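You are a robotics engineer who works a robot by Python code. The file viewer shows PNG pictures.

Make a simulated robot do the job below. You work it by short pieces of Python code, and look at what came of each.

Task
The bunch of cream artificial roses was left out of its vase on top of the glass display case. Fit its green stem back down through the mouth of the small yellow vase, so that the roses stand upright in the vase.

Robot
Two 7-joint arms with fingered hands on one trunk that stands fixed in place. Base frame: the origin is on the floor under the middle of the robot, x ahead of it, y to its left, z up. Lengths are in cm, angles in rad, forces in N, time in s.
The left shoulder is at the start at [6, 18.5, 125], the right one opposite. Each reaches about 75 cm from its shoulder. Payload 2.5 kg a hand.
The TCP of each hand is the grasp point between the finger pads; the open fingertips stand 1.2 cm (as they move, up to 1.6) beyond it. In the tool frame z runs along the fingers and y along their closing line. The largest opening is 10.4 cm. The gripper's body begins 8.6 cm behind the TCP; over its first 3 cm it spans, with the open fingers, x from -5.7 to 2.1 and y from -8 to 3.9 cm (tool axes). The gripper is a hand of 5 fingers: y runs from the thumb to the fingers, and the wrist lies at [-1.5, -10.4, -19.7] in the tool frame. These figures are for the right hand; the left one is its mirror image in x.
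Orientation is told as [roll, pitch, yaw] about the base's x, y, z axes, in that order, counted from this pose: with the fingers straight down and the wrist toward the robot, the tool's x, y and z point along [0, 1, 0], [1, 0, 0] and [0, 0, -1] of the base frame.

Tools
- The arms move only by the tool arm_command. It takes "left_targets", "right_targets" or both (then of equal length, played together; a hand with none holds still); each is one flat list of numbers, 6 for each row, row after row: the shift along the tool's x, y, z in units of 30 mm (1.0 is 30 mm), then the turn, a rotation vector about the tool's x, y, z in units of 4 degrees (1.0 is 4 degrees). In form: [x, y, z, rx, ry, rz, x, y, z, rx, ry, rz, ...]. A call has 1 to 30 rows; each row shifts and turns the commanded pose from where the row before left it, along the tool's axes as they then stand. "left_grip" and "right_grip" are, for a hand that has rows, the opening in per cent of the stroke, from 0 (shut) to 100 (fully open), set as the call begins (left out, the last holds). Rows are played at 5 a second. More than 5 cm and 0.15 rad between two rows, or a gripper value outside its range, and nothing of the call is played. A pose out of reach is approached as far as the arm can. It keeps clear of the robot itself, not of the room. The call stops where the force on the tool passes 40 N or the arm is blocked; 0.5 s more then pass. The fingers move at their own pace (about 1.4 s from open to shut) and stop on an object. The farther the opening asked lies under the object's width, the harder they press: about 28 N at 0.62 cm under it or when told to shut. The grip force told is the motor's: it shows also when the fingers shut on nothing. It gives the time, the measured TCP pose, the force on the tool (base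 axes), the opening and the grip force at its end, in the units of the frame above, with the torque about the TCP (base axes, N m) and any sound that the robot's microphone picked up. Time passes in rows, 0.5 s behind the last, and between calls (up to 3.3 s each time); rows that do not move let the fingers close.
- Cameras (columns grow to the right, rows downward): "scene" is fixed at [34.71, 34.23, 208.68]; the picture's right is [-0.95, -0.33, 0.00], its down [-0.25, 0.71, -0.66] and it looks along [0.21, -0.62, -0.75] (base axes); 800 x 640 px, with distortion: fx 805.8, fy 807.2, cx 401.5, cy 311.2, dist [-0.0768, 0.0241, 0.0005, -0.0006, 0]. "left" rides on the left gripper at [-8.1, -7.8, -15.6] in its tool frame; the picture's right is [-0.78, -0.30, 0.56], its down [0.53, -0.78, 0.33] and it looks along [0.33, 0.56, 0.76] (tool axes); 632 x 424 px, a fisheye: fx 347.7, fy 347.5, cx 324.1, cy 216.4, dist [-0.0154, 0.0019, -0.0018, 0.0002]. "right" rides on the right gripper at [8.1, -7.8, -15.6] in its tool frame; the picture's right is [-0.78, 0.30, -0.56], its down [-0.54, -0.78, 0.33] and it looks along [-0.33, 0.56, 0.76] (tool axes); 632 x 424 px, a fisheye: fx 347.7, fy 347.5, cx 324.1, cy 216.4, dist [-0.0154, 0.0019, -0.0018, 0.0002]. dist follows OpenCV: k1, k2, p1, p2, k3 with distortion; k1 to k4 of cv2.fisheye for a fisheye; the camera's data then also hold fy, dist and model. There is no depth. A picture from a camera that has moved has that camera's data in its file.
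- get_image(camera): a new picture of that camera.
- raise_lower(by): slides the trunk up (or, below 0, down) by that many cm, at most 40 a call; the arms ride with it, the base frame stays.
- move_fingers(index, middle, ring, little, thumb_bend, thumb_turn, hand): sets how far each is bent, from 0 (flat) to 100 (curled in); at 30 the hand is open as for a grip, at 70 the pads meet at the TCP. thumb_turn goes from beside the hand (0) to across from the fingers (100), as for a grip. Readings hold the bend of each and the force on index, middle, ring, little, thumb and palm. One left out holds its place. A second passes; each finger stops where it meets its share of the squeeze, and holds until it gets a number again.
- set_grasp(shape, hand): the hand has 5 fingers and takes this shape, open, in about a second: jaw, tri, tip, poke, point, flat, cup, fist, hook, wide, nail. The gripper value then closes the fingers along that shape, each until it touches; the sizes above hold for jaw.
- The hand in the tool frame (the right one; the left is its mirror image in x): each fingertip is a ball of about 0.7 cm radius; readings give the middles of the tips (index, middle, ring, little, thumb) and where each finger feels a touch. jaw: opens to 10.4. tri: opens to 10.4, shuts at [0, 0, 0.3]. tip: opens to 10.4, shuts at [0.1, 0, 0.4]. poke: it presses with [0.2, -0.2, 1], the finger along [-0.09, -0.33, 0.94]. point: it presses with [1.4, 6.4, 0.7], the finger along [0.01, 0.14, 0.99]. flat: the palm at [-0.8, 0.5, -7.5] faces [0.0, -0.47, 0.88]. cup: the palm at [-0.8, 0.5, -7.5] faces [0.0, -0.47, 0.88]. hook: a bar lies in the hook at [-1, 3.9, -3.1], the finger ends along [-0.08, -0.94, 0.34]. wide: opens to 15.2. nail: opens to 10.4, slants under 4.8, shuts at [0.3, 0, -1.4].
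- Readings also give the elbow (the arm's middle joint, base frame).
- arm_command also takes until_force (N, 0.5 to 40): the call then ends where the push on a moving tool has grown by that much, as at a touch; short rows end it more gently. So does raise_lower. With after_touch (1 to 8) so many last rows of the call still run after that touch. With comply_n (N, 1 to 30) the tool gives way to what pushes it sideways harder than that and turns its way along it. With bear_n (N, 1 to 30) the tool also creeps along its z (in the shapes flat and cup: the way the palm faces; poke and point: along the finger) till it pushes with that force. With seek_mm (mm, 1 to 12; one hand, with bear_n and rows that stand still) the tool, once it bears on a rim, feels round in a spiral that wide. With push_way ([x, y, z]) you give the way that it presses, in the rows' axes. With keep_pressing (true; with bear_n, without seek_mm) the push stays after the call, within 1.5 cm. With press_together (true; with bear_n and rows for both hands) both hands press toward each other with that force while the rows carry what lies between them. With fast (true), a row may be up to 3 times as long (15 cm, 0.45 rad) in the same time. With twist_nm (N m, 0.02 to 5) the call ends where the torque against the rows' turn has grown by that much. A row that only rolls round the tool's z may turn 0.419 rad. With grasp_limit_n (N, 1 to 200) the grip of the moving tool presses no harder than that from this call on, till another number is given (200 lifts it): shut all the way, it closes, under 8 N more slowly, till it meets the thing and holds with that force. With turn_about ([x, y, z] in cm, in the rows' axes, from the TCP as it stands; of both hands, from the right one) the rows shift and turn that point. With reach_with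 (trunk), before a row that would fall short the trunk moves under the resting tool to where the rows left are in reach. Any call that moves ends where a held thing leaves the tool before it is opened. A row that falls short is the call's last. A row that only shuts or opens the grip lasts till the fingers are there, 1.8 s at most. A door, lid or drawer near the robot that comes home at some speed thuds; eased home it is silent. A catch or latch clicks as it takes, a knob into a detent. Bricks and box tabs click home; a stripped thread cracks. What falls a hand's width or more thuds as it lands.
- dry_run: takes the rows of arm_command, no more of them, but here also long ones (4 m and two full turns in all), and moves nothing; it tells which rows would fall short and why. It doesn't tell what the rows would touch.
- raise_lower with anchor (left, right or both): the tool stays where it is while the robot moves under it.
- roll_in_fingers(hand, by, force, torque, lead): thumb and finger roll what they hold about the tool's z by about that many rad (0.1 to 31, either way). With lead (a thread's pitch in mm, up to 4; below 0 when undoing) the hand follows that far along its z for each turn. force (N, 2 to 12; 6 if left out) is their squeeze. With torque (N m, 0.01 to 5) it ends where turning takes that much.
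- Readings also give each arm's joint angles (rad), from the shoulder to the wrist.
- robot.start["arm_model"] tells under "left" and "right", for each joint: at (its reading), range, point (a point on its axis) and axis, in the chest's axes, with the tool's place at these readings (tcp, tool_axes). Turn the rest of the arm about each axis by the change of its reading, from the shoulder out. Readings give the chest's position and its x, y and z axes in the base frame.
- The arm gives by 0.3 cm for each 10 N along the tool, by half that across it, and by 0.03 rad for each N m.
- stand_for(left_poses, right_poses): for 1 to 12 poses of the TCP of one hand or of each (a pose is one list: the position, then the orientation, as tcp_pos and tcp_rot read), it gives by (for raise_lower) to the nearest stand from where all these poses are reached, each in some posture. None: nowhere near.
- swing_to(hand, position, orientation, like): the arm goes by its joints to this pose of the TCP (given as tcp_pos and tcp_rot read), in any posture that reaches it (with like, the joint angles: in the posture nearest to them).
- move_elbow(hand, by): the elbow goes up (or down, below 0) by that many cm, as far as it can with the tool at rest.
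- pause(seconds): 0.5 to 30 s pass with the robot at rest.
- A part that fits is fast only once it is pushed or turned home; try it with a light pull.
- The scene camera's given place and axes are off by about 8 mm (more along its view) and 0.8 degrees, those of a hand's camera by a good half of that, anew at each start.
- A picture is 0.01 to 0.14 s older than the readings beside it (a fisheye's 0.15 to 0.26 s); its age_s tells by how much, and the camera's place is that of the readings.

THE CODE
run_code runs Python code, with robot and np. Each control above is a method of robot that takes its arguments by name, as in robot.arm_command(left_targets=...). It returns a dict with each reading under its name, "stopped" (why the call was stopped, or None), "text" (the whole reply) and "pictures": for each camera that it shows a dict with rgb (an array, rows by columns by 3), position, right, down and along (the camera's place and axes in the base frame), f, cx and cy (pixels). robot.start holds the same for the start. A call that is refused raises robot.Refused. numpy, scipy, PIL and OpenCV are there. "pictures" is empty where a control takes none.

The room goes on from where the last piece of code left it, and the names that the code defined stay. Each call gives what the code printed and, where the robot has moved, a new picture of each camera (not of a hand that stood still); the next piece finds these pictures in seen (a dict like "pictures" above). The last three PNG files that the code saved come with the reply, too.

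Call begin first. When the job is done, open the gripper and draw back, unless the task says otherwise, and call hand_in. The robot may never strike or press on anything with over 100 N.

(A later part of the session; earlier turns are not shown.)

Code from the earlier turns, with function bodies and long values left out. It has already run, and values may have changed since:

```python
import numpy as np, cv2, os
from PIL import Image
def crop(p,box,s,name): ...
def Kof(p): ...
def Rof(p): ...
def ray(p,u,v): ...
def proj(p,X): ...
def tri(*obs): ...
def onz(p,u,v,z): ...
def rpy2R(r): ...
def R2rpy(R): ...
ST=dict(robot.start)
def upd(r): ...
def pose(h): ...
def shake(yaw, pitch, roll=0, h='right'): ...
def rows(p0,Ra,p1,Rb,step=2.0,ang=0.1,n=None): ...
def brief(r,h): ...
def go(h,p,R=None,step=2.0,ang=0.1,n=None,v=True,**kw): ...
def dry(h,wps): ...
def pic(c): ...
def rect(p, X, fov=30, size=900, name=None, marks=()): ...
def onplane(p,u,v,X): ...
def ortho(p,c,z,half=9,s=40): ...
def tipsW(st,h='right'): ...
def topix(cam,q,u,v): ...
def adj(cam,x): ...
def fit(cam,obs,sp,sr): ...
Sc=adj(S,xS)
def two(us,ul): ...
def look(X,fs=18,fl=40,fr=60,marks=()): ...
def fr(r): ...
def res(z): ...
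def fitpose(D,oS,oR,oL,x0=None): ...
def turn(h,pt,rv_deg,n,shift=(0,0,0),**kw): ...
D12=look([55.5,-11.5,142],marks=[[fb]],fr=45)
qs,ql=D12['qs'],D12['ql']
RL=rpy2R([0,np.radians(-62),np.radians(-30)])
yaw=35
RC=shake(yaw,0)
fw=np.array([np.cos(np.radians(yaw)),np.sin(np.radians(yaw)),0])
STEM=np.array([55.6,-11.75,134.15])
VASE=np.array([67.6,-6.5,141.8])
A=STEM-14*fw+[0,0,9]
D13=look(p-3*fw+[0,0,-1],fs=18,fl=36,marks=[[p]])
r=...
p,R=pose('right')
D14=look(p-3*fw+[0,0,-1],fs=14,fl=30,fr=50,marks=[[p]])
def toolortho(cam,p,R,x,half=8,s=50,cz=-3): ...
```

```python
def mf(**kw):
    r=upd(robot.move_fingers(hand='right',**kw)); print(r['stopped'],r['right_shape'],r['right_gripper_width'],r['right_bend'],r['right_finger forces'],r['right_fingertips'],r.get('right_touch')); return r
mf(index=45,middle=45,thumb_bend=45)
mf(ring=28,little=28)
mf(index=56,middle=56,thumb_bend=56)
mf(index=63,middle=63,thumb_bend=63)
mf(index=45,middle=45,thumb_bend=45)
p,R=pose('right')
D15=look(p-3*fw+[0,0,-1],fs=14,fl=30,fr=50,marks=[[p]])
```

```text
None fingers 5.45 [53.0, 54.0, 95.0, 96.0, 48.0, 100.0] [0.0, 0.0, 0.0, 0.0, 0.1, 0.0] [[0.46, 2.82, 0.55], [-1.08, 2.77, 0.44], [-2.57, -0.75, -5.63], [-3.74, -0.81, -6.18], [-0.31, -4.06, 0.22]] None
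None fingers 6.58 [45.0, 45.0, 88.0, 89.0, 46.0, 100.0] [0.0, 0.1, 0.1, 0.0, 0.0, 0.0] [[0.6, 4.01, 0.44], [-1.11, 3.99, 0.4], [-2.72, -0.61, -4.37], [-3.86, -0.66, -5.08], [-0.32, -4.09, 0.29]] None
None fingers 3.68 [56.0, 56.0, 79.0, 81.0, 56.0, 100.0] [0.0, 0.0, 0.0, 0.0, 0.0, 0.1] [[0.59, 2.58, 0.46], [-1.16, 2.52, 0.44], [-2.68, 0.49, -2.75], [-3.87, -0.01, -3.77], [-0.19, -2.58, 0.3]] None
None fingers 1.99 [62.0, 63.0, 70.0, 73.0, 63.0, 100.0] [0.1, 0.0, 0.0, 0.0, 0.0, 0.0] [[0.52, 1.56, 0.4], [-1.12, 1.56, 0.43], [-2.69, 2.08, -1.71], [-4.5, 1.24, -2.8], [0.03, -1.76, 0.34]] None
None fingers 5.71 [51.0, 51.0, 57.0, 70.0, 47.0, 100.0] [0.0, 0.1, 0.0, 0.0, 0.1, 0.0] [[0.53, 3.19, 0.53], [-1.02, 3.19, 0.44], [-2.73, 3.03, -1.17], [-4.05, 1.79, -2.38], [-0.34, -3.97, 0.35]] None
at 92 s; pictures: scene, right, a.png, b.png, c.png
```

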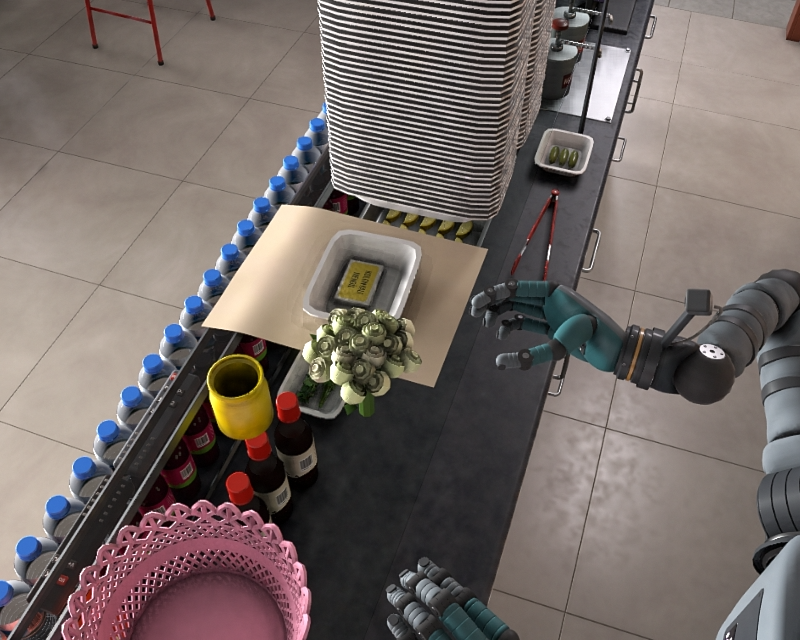

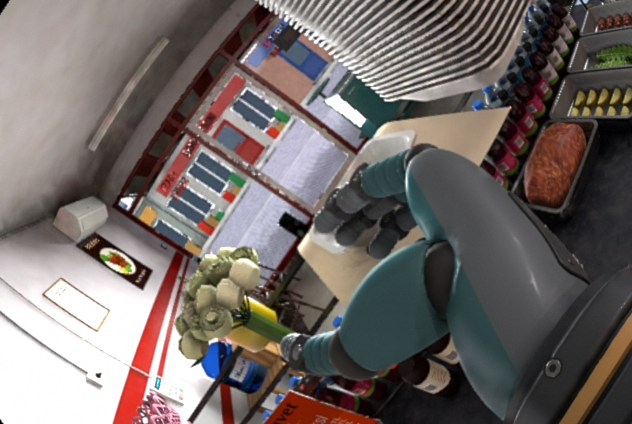

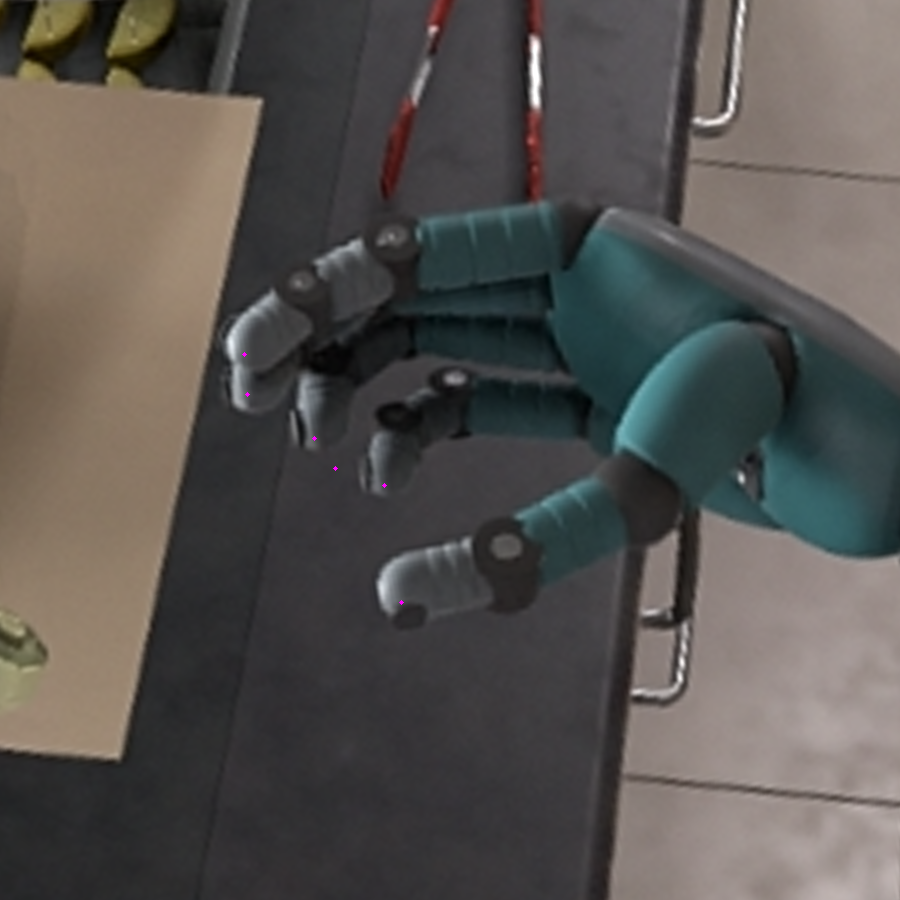

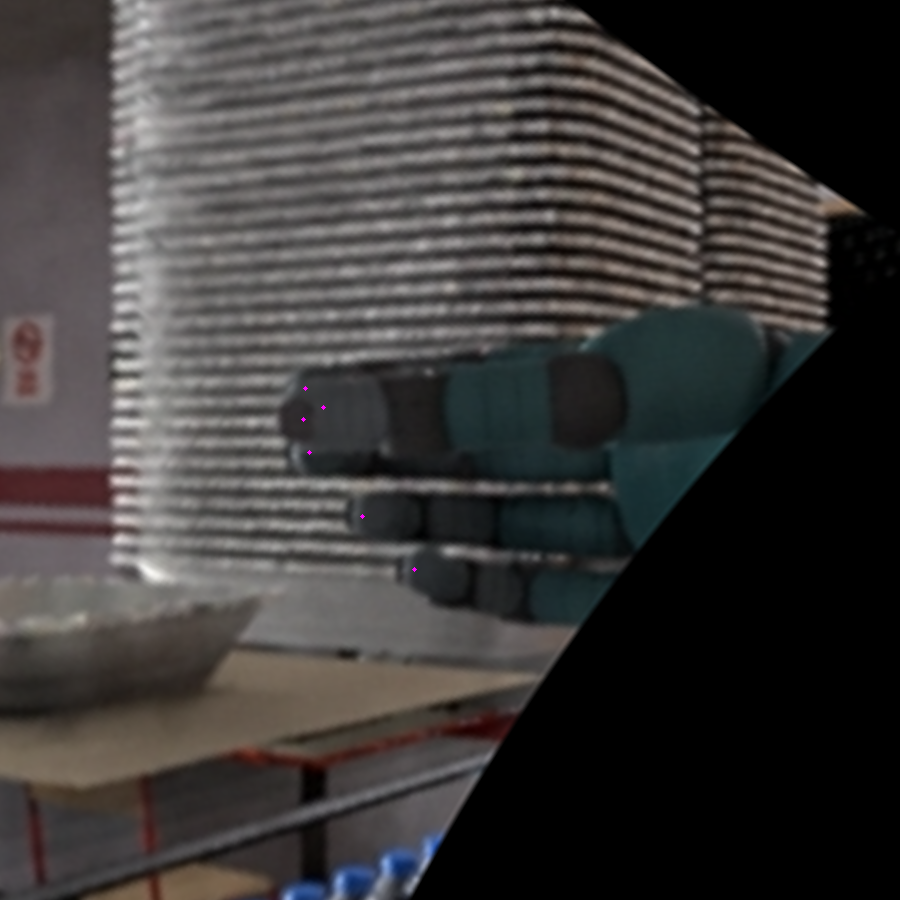

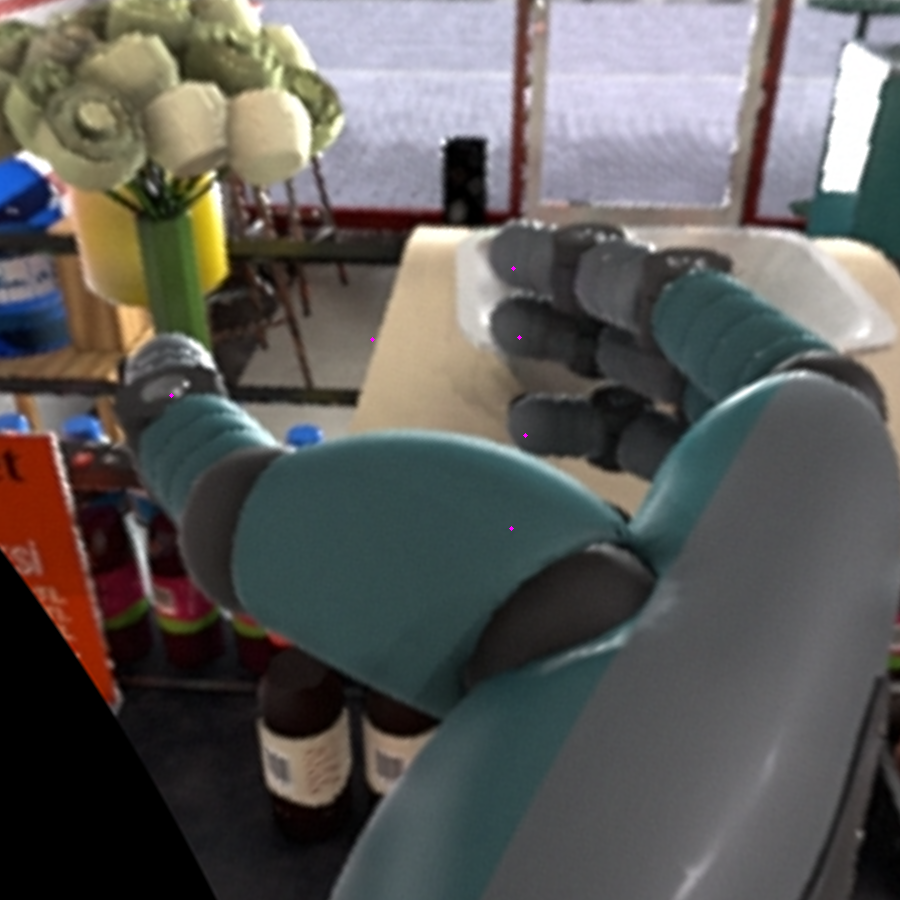

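```python
r=upd(robot.pause(seconds=4)); print(r['right_bend'],r['right_fingertips'])
mf(ring=28,little=28,index=45,middle=45,thumb_bend=45)
r=upd(robot.pause(seconds=2)); print(r['right_bend'],r['right_fingertips'])
STEM=np.array([55.55,-11.74,134.15]); H=140.7
GS=np.array([STEM[0],STEM[1],H])-0.25*fw
if max(r['right_bend'][2:4])<35:
    r=go('right',GS-11*fw,RC,step=0.6,until_force=4,v=False); print(r['stopped'],r['right_tcp_pos'])
    if not r['stopped']:
        r=go('right',GS-6.5*fw,RC,step=0.5,until_force=3)
D16=look([53,-13.5,140],fs=18,fl=32,fr=50,marks=[[[55.55,-11.74,z] for z in (134.15,141.5)]])
```

```text
[45.0, 45.0, 35.0, 51.0, 44.0, 100.0] [[0.57, 3.99, 0.46], [-1.06, 3.88, 0.43], [-2.68, 5.33, -0.11], [-3.93, 3.67, -1.58], [-0.34, -3.97, 0.35]]
None fingers 6.58 [45.0, 45.0, 30.0, 47.0, 44.0, 100.0] [0.0, 0.0, 0.0, 0.1, 0.1, 0.0] [[0.57, 3.99, 0.46], [-1.06, 3.88, 0.43], [-2.68, 6.06, -0.11], [-4.04, 4.17, -1.5], [-0.34, -3.97, 0.35]] None
[45.0, 45.0, 28.0, 38.0, 44.0, 100.0] [[0.57, 3.99, 0.46], [-1.06, 3.88, 0.43], [-2.77, 6.2, -0.12], [-4.11, 5.2, -1.69], [-0.34, -3.97, 0.35]]
at 100 s; pictures: scene, a.png, b.png, c.png
```

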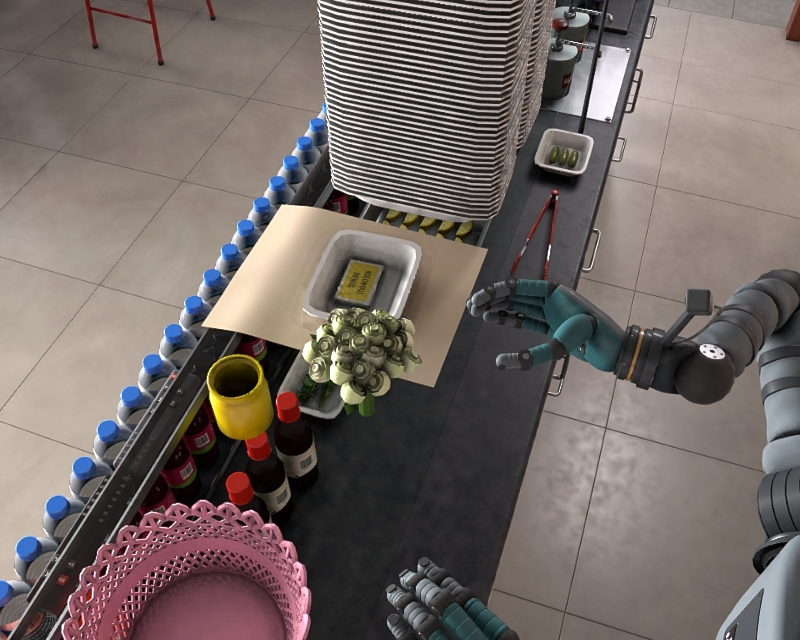

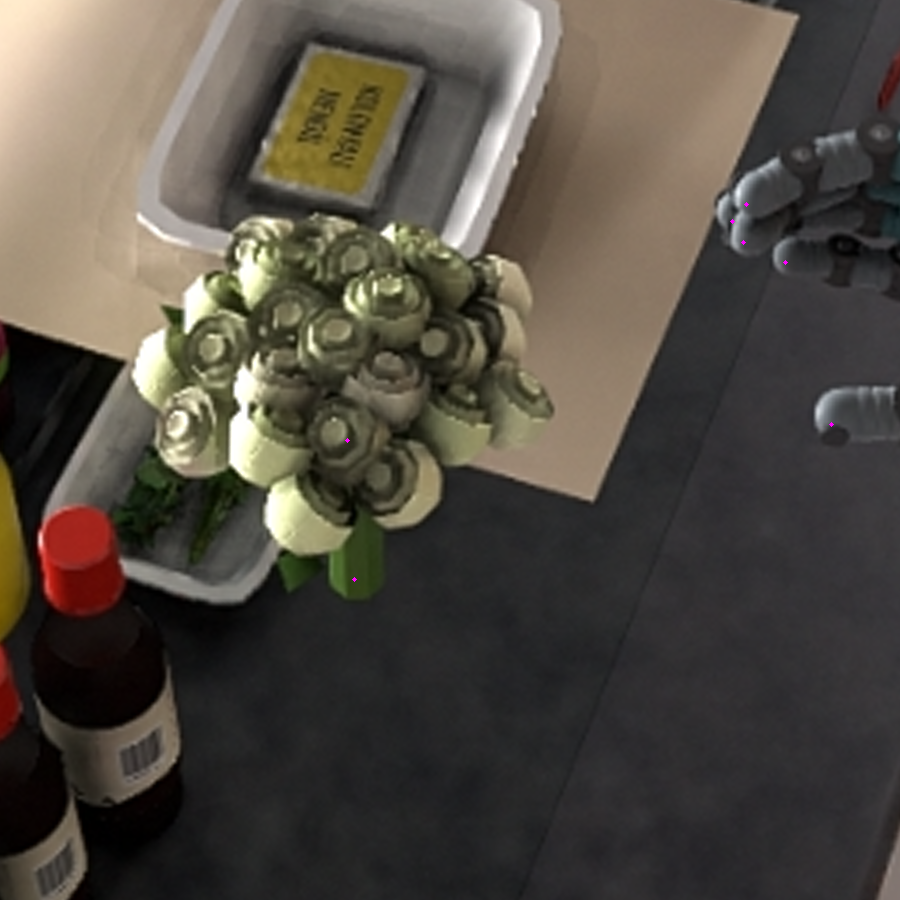

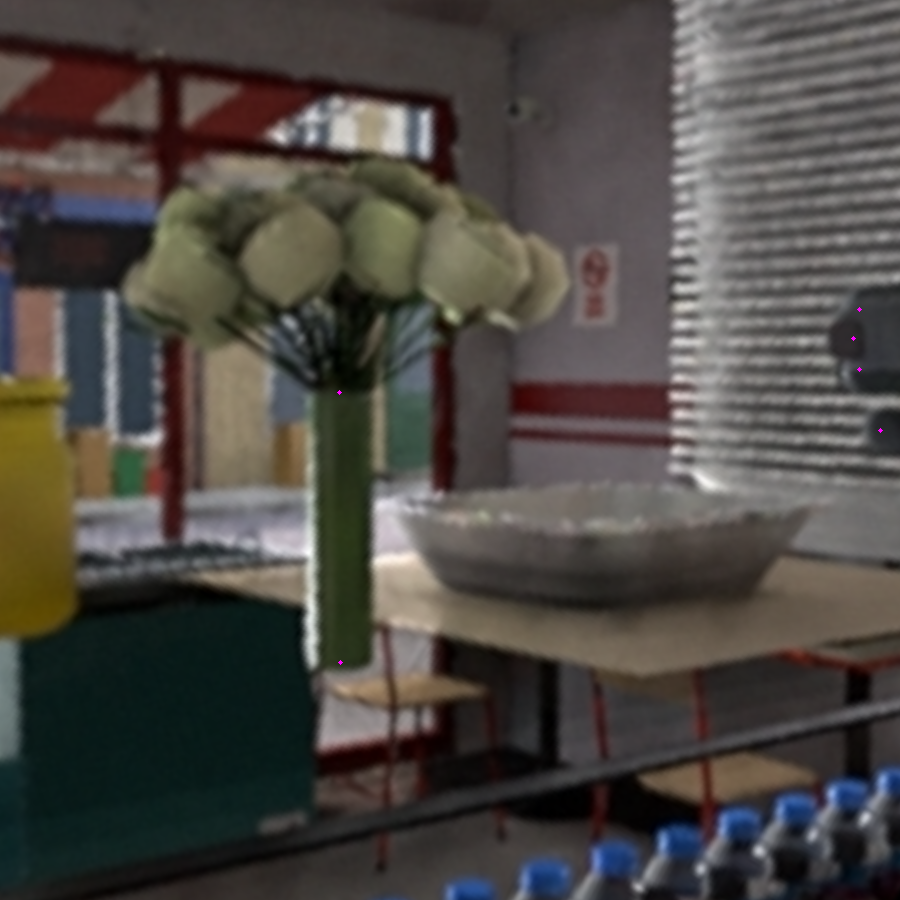

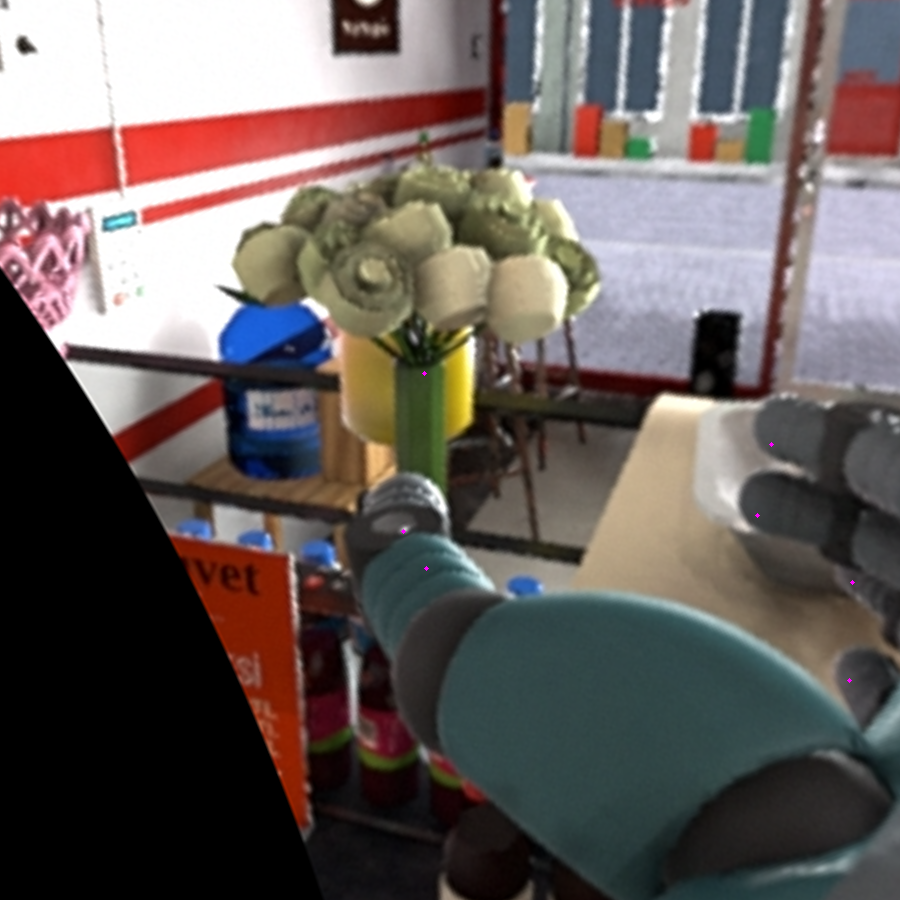

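```python
r=upd(robot.pause(seconds=2)); print(r['right_bend'],r['right_fingertips'])
r=go('right',GS-11*fw,RC,step=0.6,until_force=4,v=False); print(r['stopped'],r['right_tcp_pos'])
if not r['stopped']:
    r=go('right',GS-6.5*fw,RC,step=0.5,until_force=3)
D16=look([53,-13.5,140],fs=18,fl=32,fr=50,marks=[[[55.55,-11.74,z] for z in (134.15,141.5)]])
```

```text
[45.0, 45.0, 28.0, 38.0, 44.0, 100.0] [[0.57, 3.99, 0.46], [-1.06, 3.88, 0.43], [-2.77, 6.2, -0.12], [-4.11, 5.2, -1.69], [-0.34, -3.97, 0.35]]
None [46.18, -18.34, 140.66]
stopped: None
  tcp_pos [50.05, -15.45, 140.78]
  tcp_rot [1.564, -0.002, -0.961]
  contact_force [0.6, 0.2, -0.5]
  ft_torque [-0.02, -0.01, 0.02]
  gripper_width 6.58
  gripper_force 0.1
  bend [45.0, 45.0, 28.0, 38.0, 44.0, 100.0]
  finger forces [0.1, 0.0, 0.0, 0.1, 0.0, 0.0]
  fingertips [[0.57, 3.99, 0.46], [-1.06, 3.88, 0.43], [-2.77, 6.2, -0.12], [-4.11, 5.2, -1.69], [-0.34, -3.97, 0.35]]
  joint angles [2.079, 1.11, -1.635, 2.353, 0.469, -1.299, 3.016]
  elbow [18.31, -42.0, 135.37]
at 107 s; pictures: scene, right, a.png, b.png, c.png
```

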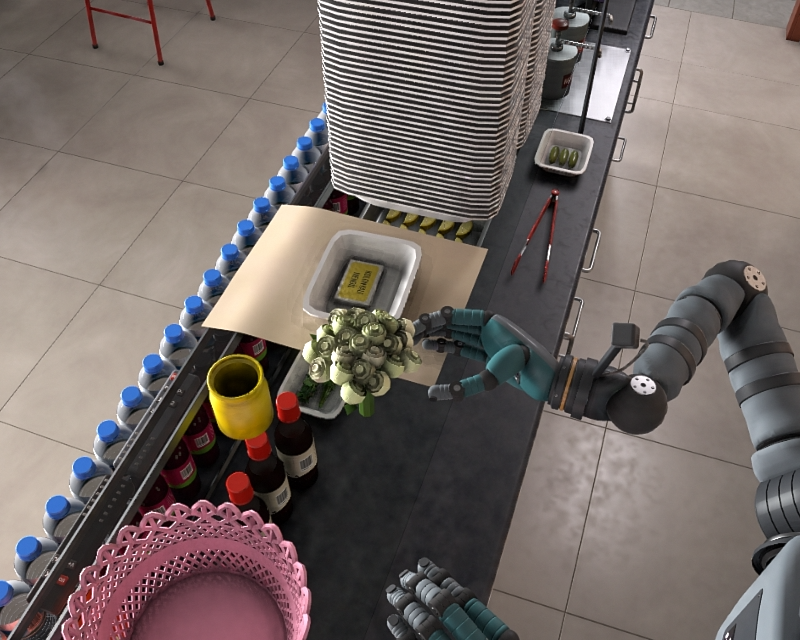

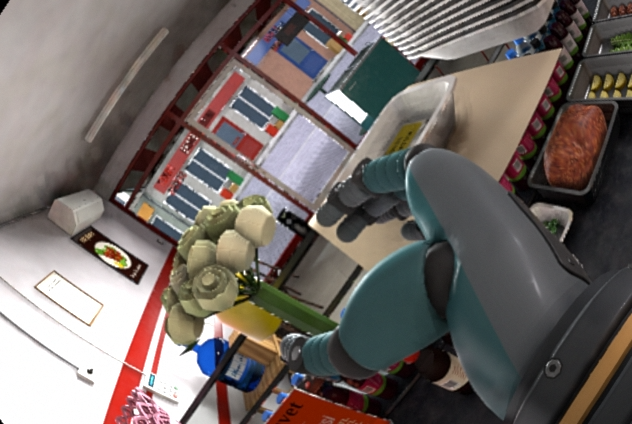

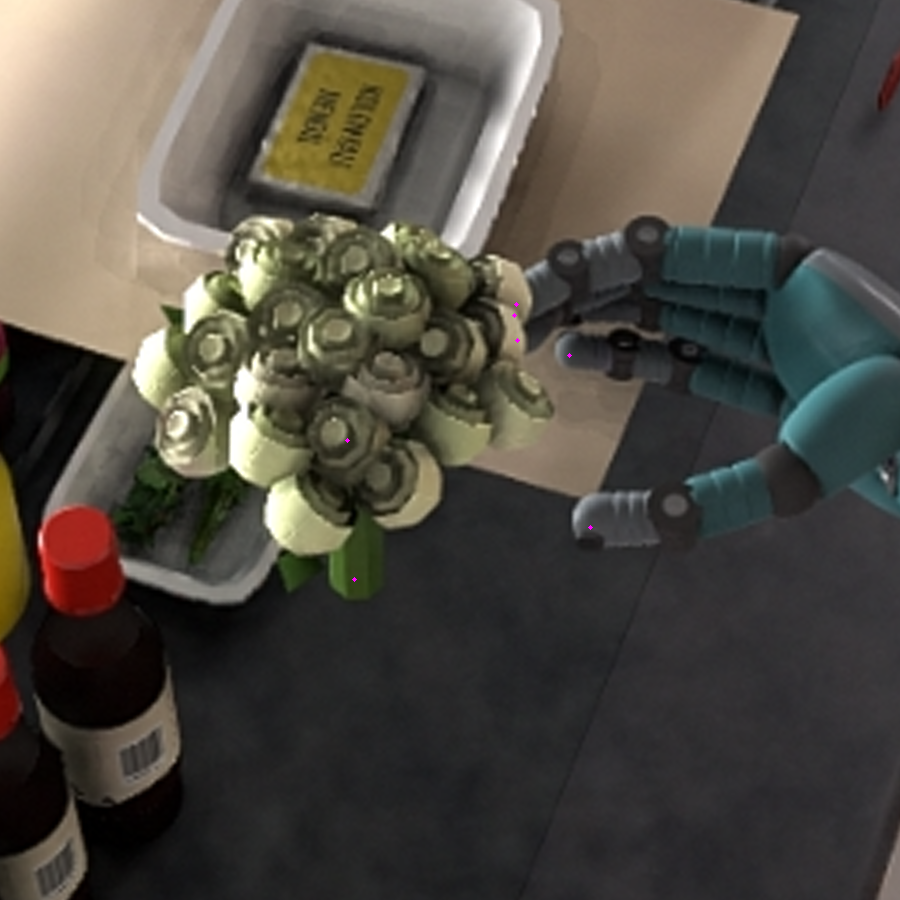

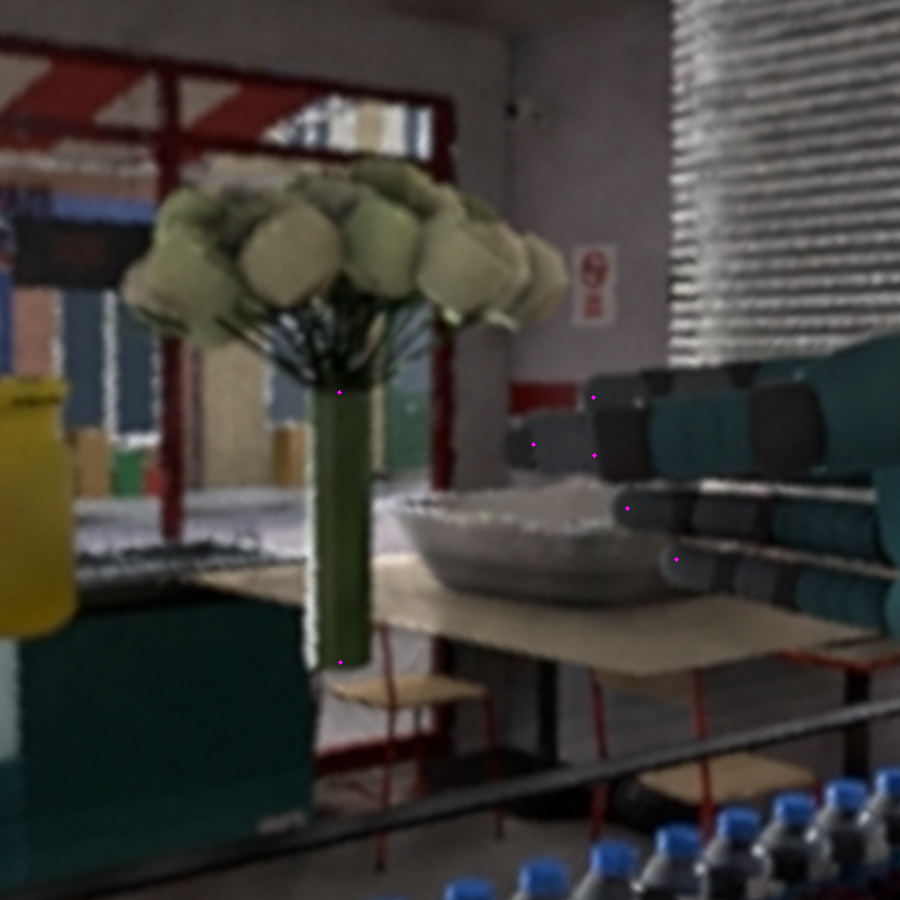

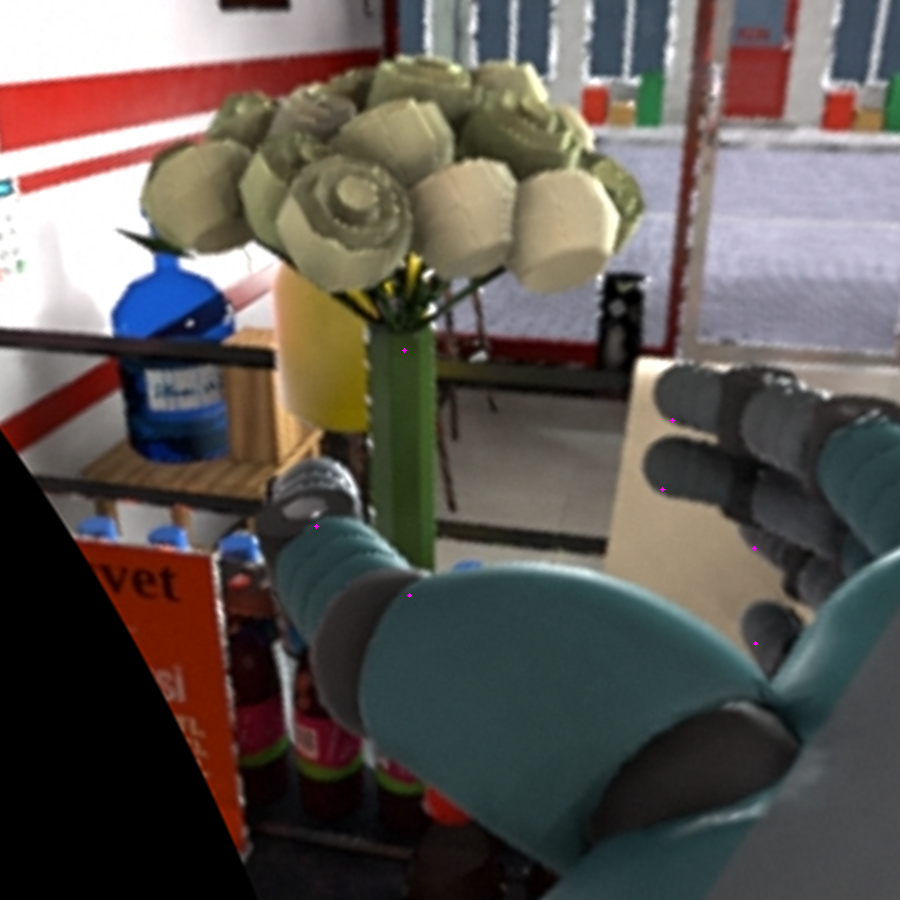

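```python
r=upd(robot.move_elbow(hand='right',by=-4)); brief(r,'right')
GV=np.array([VASE[0],VASE[1],0])-0.25*fw
dry('right',[(GS,RC,3),(GS+[0,0,9.5],RC,3),(GV+[0,0,H+9.5],RC,4),(GV+[0,0,H],RC,4)])
```

```text
stopped: None
  tcp_pos [50.04, -15.49, 140.75]
  tcp_rot [1.563, -0.002, -0.96]
  contact_force [-0.6, 0.4, 0.0]
  ft_torque [0.02, 0.02, -0.03]
  gripper_width 6.58
  gripper_force 0.0
  bend [45.0, 45.0, 28.0, 38.0, 44.0, 100.0]
  finger forces [0.0, 0.0, 0.0, 0.0, 0.0, 0.0]
  fingertips [[0.57, 3.99, 0.46], [-1.06, 3.88, 0.43], [-2.77, 6.2, -0.12], [-4.11, 5.2, -1.69], [-0.34, -3.97, 0.35]]
  joint angles [1.751, 1.093, -1.26, 2.349, 0.459, -1.37, 2.862]
  elbow [19.88, -41.89, 131.95]
every row is in reach
right fingertips at the last pose, as now bent (base frame): [[70.0, -9.7, 141.3], [70.0, -9.6, 139.6], [70.9, -11.8, 138.0], [69.0, -11.9, 136.5], [65.3, -3.2, 140.4]]
at 108 s; pictures: scene
```

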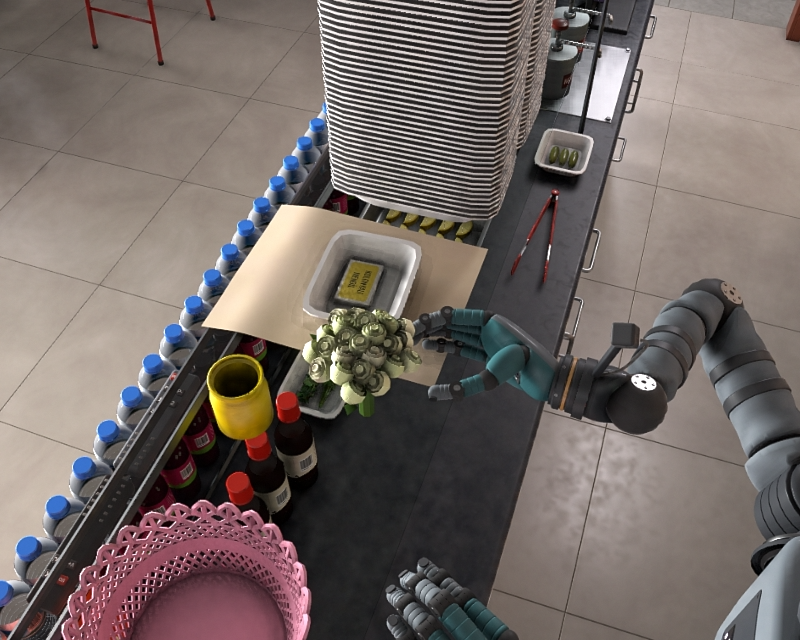

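```python
r=go('right',GS-2.5*fw,RC,step=0.4,until_force=3,v=False); print(r['stopped'],r['right_tcp_pos'],r['right_finger forces'])
if not r['stopped']:
    r=go('right',GS,RC,step=0.3,until_force=3)
D17=look([55.5,-11.7,140],fs=16,fl=26,fr=45,marks=[[[55.55,-11.74,z] for z in (134.15,141.5)]])
```

```text
None [53.42, -13.49, 140.68] [0.0, 0.1, 0.0, 0.0, 0.1, 0.0]
stopped: None
  tcp_pos [55.31, -11.72, 140.72]
  tcp_rot [1.572, 0.004, -0.96]
  contact_force [0.6, 0.1, -0.3]
  ft_torque [0.03, 0.0, -0.03]
  gripper_width 6.58
  gripper_force 0.0
  bend [45.0, 45.0, 28.0, 38.0, 44.0, 100.0]
  finger forces [0.0, 0.0, 0.0, 0.0, 0.0, 0.0]
  fingertips [[0.57, 3.99, 0.46], [-1.06, 3.88, 0.43], [-2.77, 6.2, -0.12], [-4.11, 5.2, -1.69], [-0.34, -3.97, 0.35]]
  joint angles [1.475, 0.806, -1.051, 2.14, 0.267, -1.407, 2.726]
  elbow [25.94, -36.66, 128.65]
at 113 s; pictures: scene, right, a.png, b.png, c.png
```

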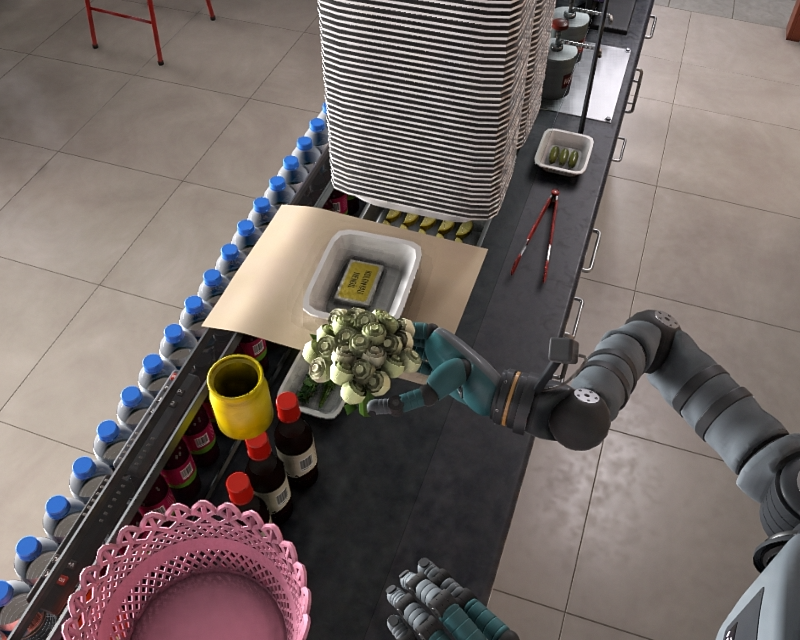

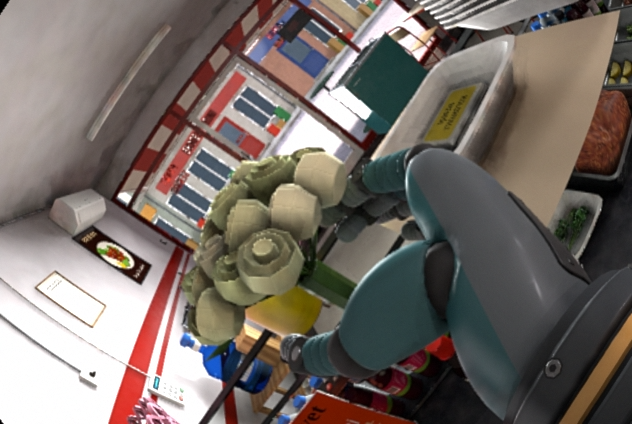

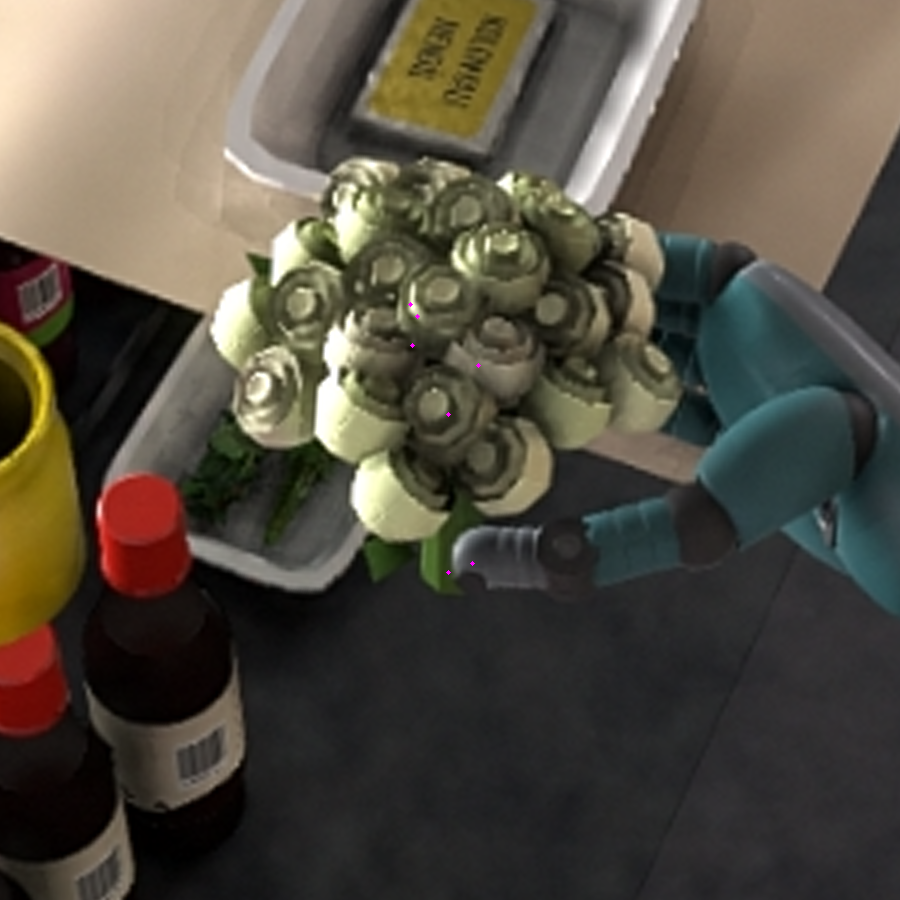

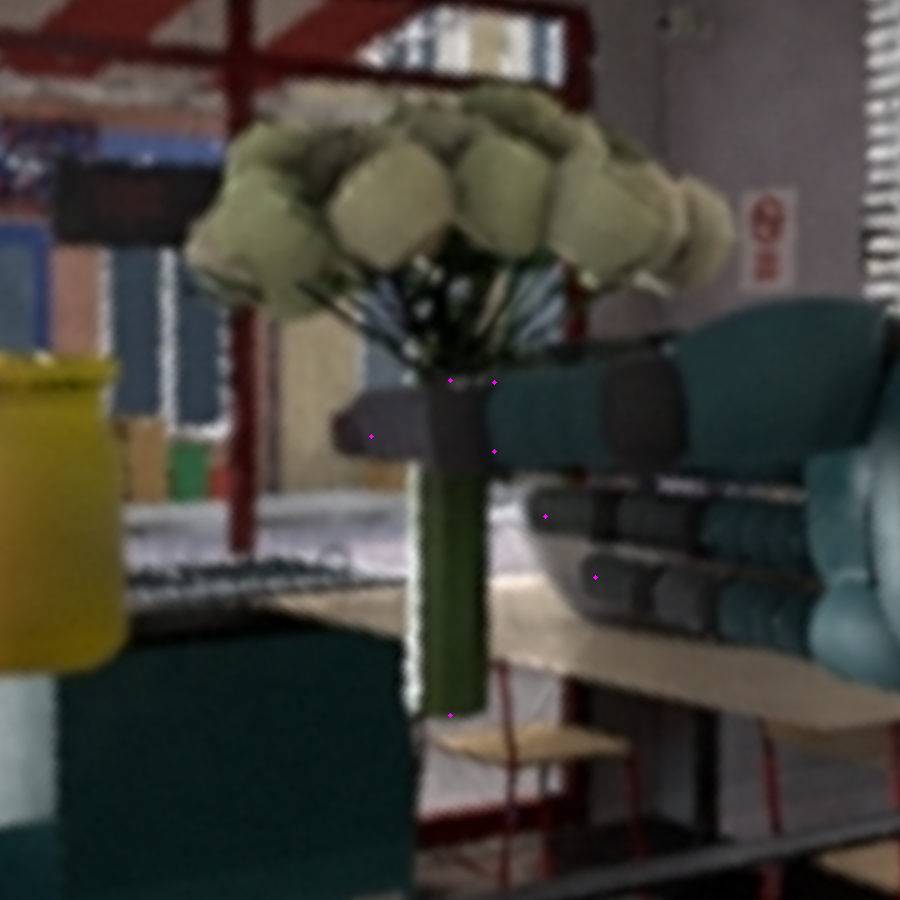

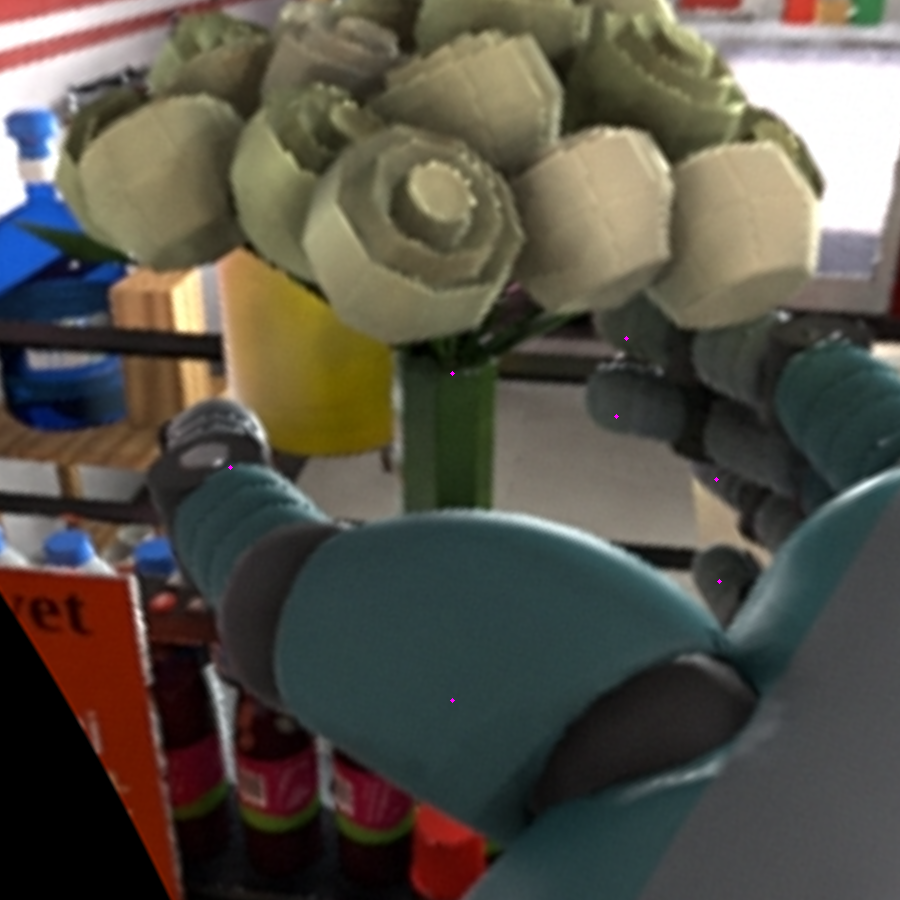

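```python
mf(index=53,middle=53,thumb_bend=53)
mf(index=58,middle=58,thumb_bend=58)
D18=look([55.5,-11.7,140],fs=16,fl=22,fr=36,marks=[[[55.55,-11.74,z] for z in (134.15,141.5)]])
print(ST['right_tcp_pos'],ST['right_fingertips'],ST['right_gripper_width'])
```

```text
None fingers 4.42 [53.0, 52.0, 28.0, 38.0, 49.0, 100.0] [0.0, 0.1, 0.0, 0.0, 0.1, 0.0] [[0.56, 2.91, 0.36], [-1.15, 2.98, 0.45], [-2.77, 6.2, -0.12], [-4.11, 5.2, -1.69], [-0.22, -3.04, 0.36]] None
None fingers 3.46 [57.0, 56.0, 28.0, 38.0, 51.0, 100.0] [0.1, 0.0, 0.0, 0.0, 0.0, 0.0] [[0.55, 2.38, 0.4], [-1.0, 2.53, 0.4], [-2.77, 6.2, -0.12], [-4.11, 5.2, -1.69], [-0.08, -2.52, 0.28]] None
[55.29, -11.8, 140.76] [[0.55, 2.38, 0.4], [-1.0, 2.53, 0.4], [-2.77, 6.2, -0.12], [-4.11, 5.2, -1.69], [-0.08, -2.52, 0.28]] 3.46
at 116 s; pictures: scene, right, a.png, b.png, c.png
```

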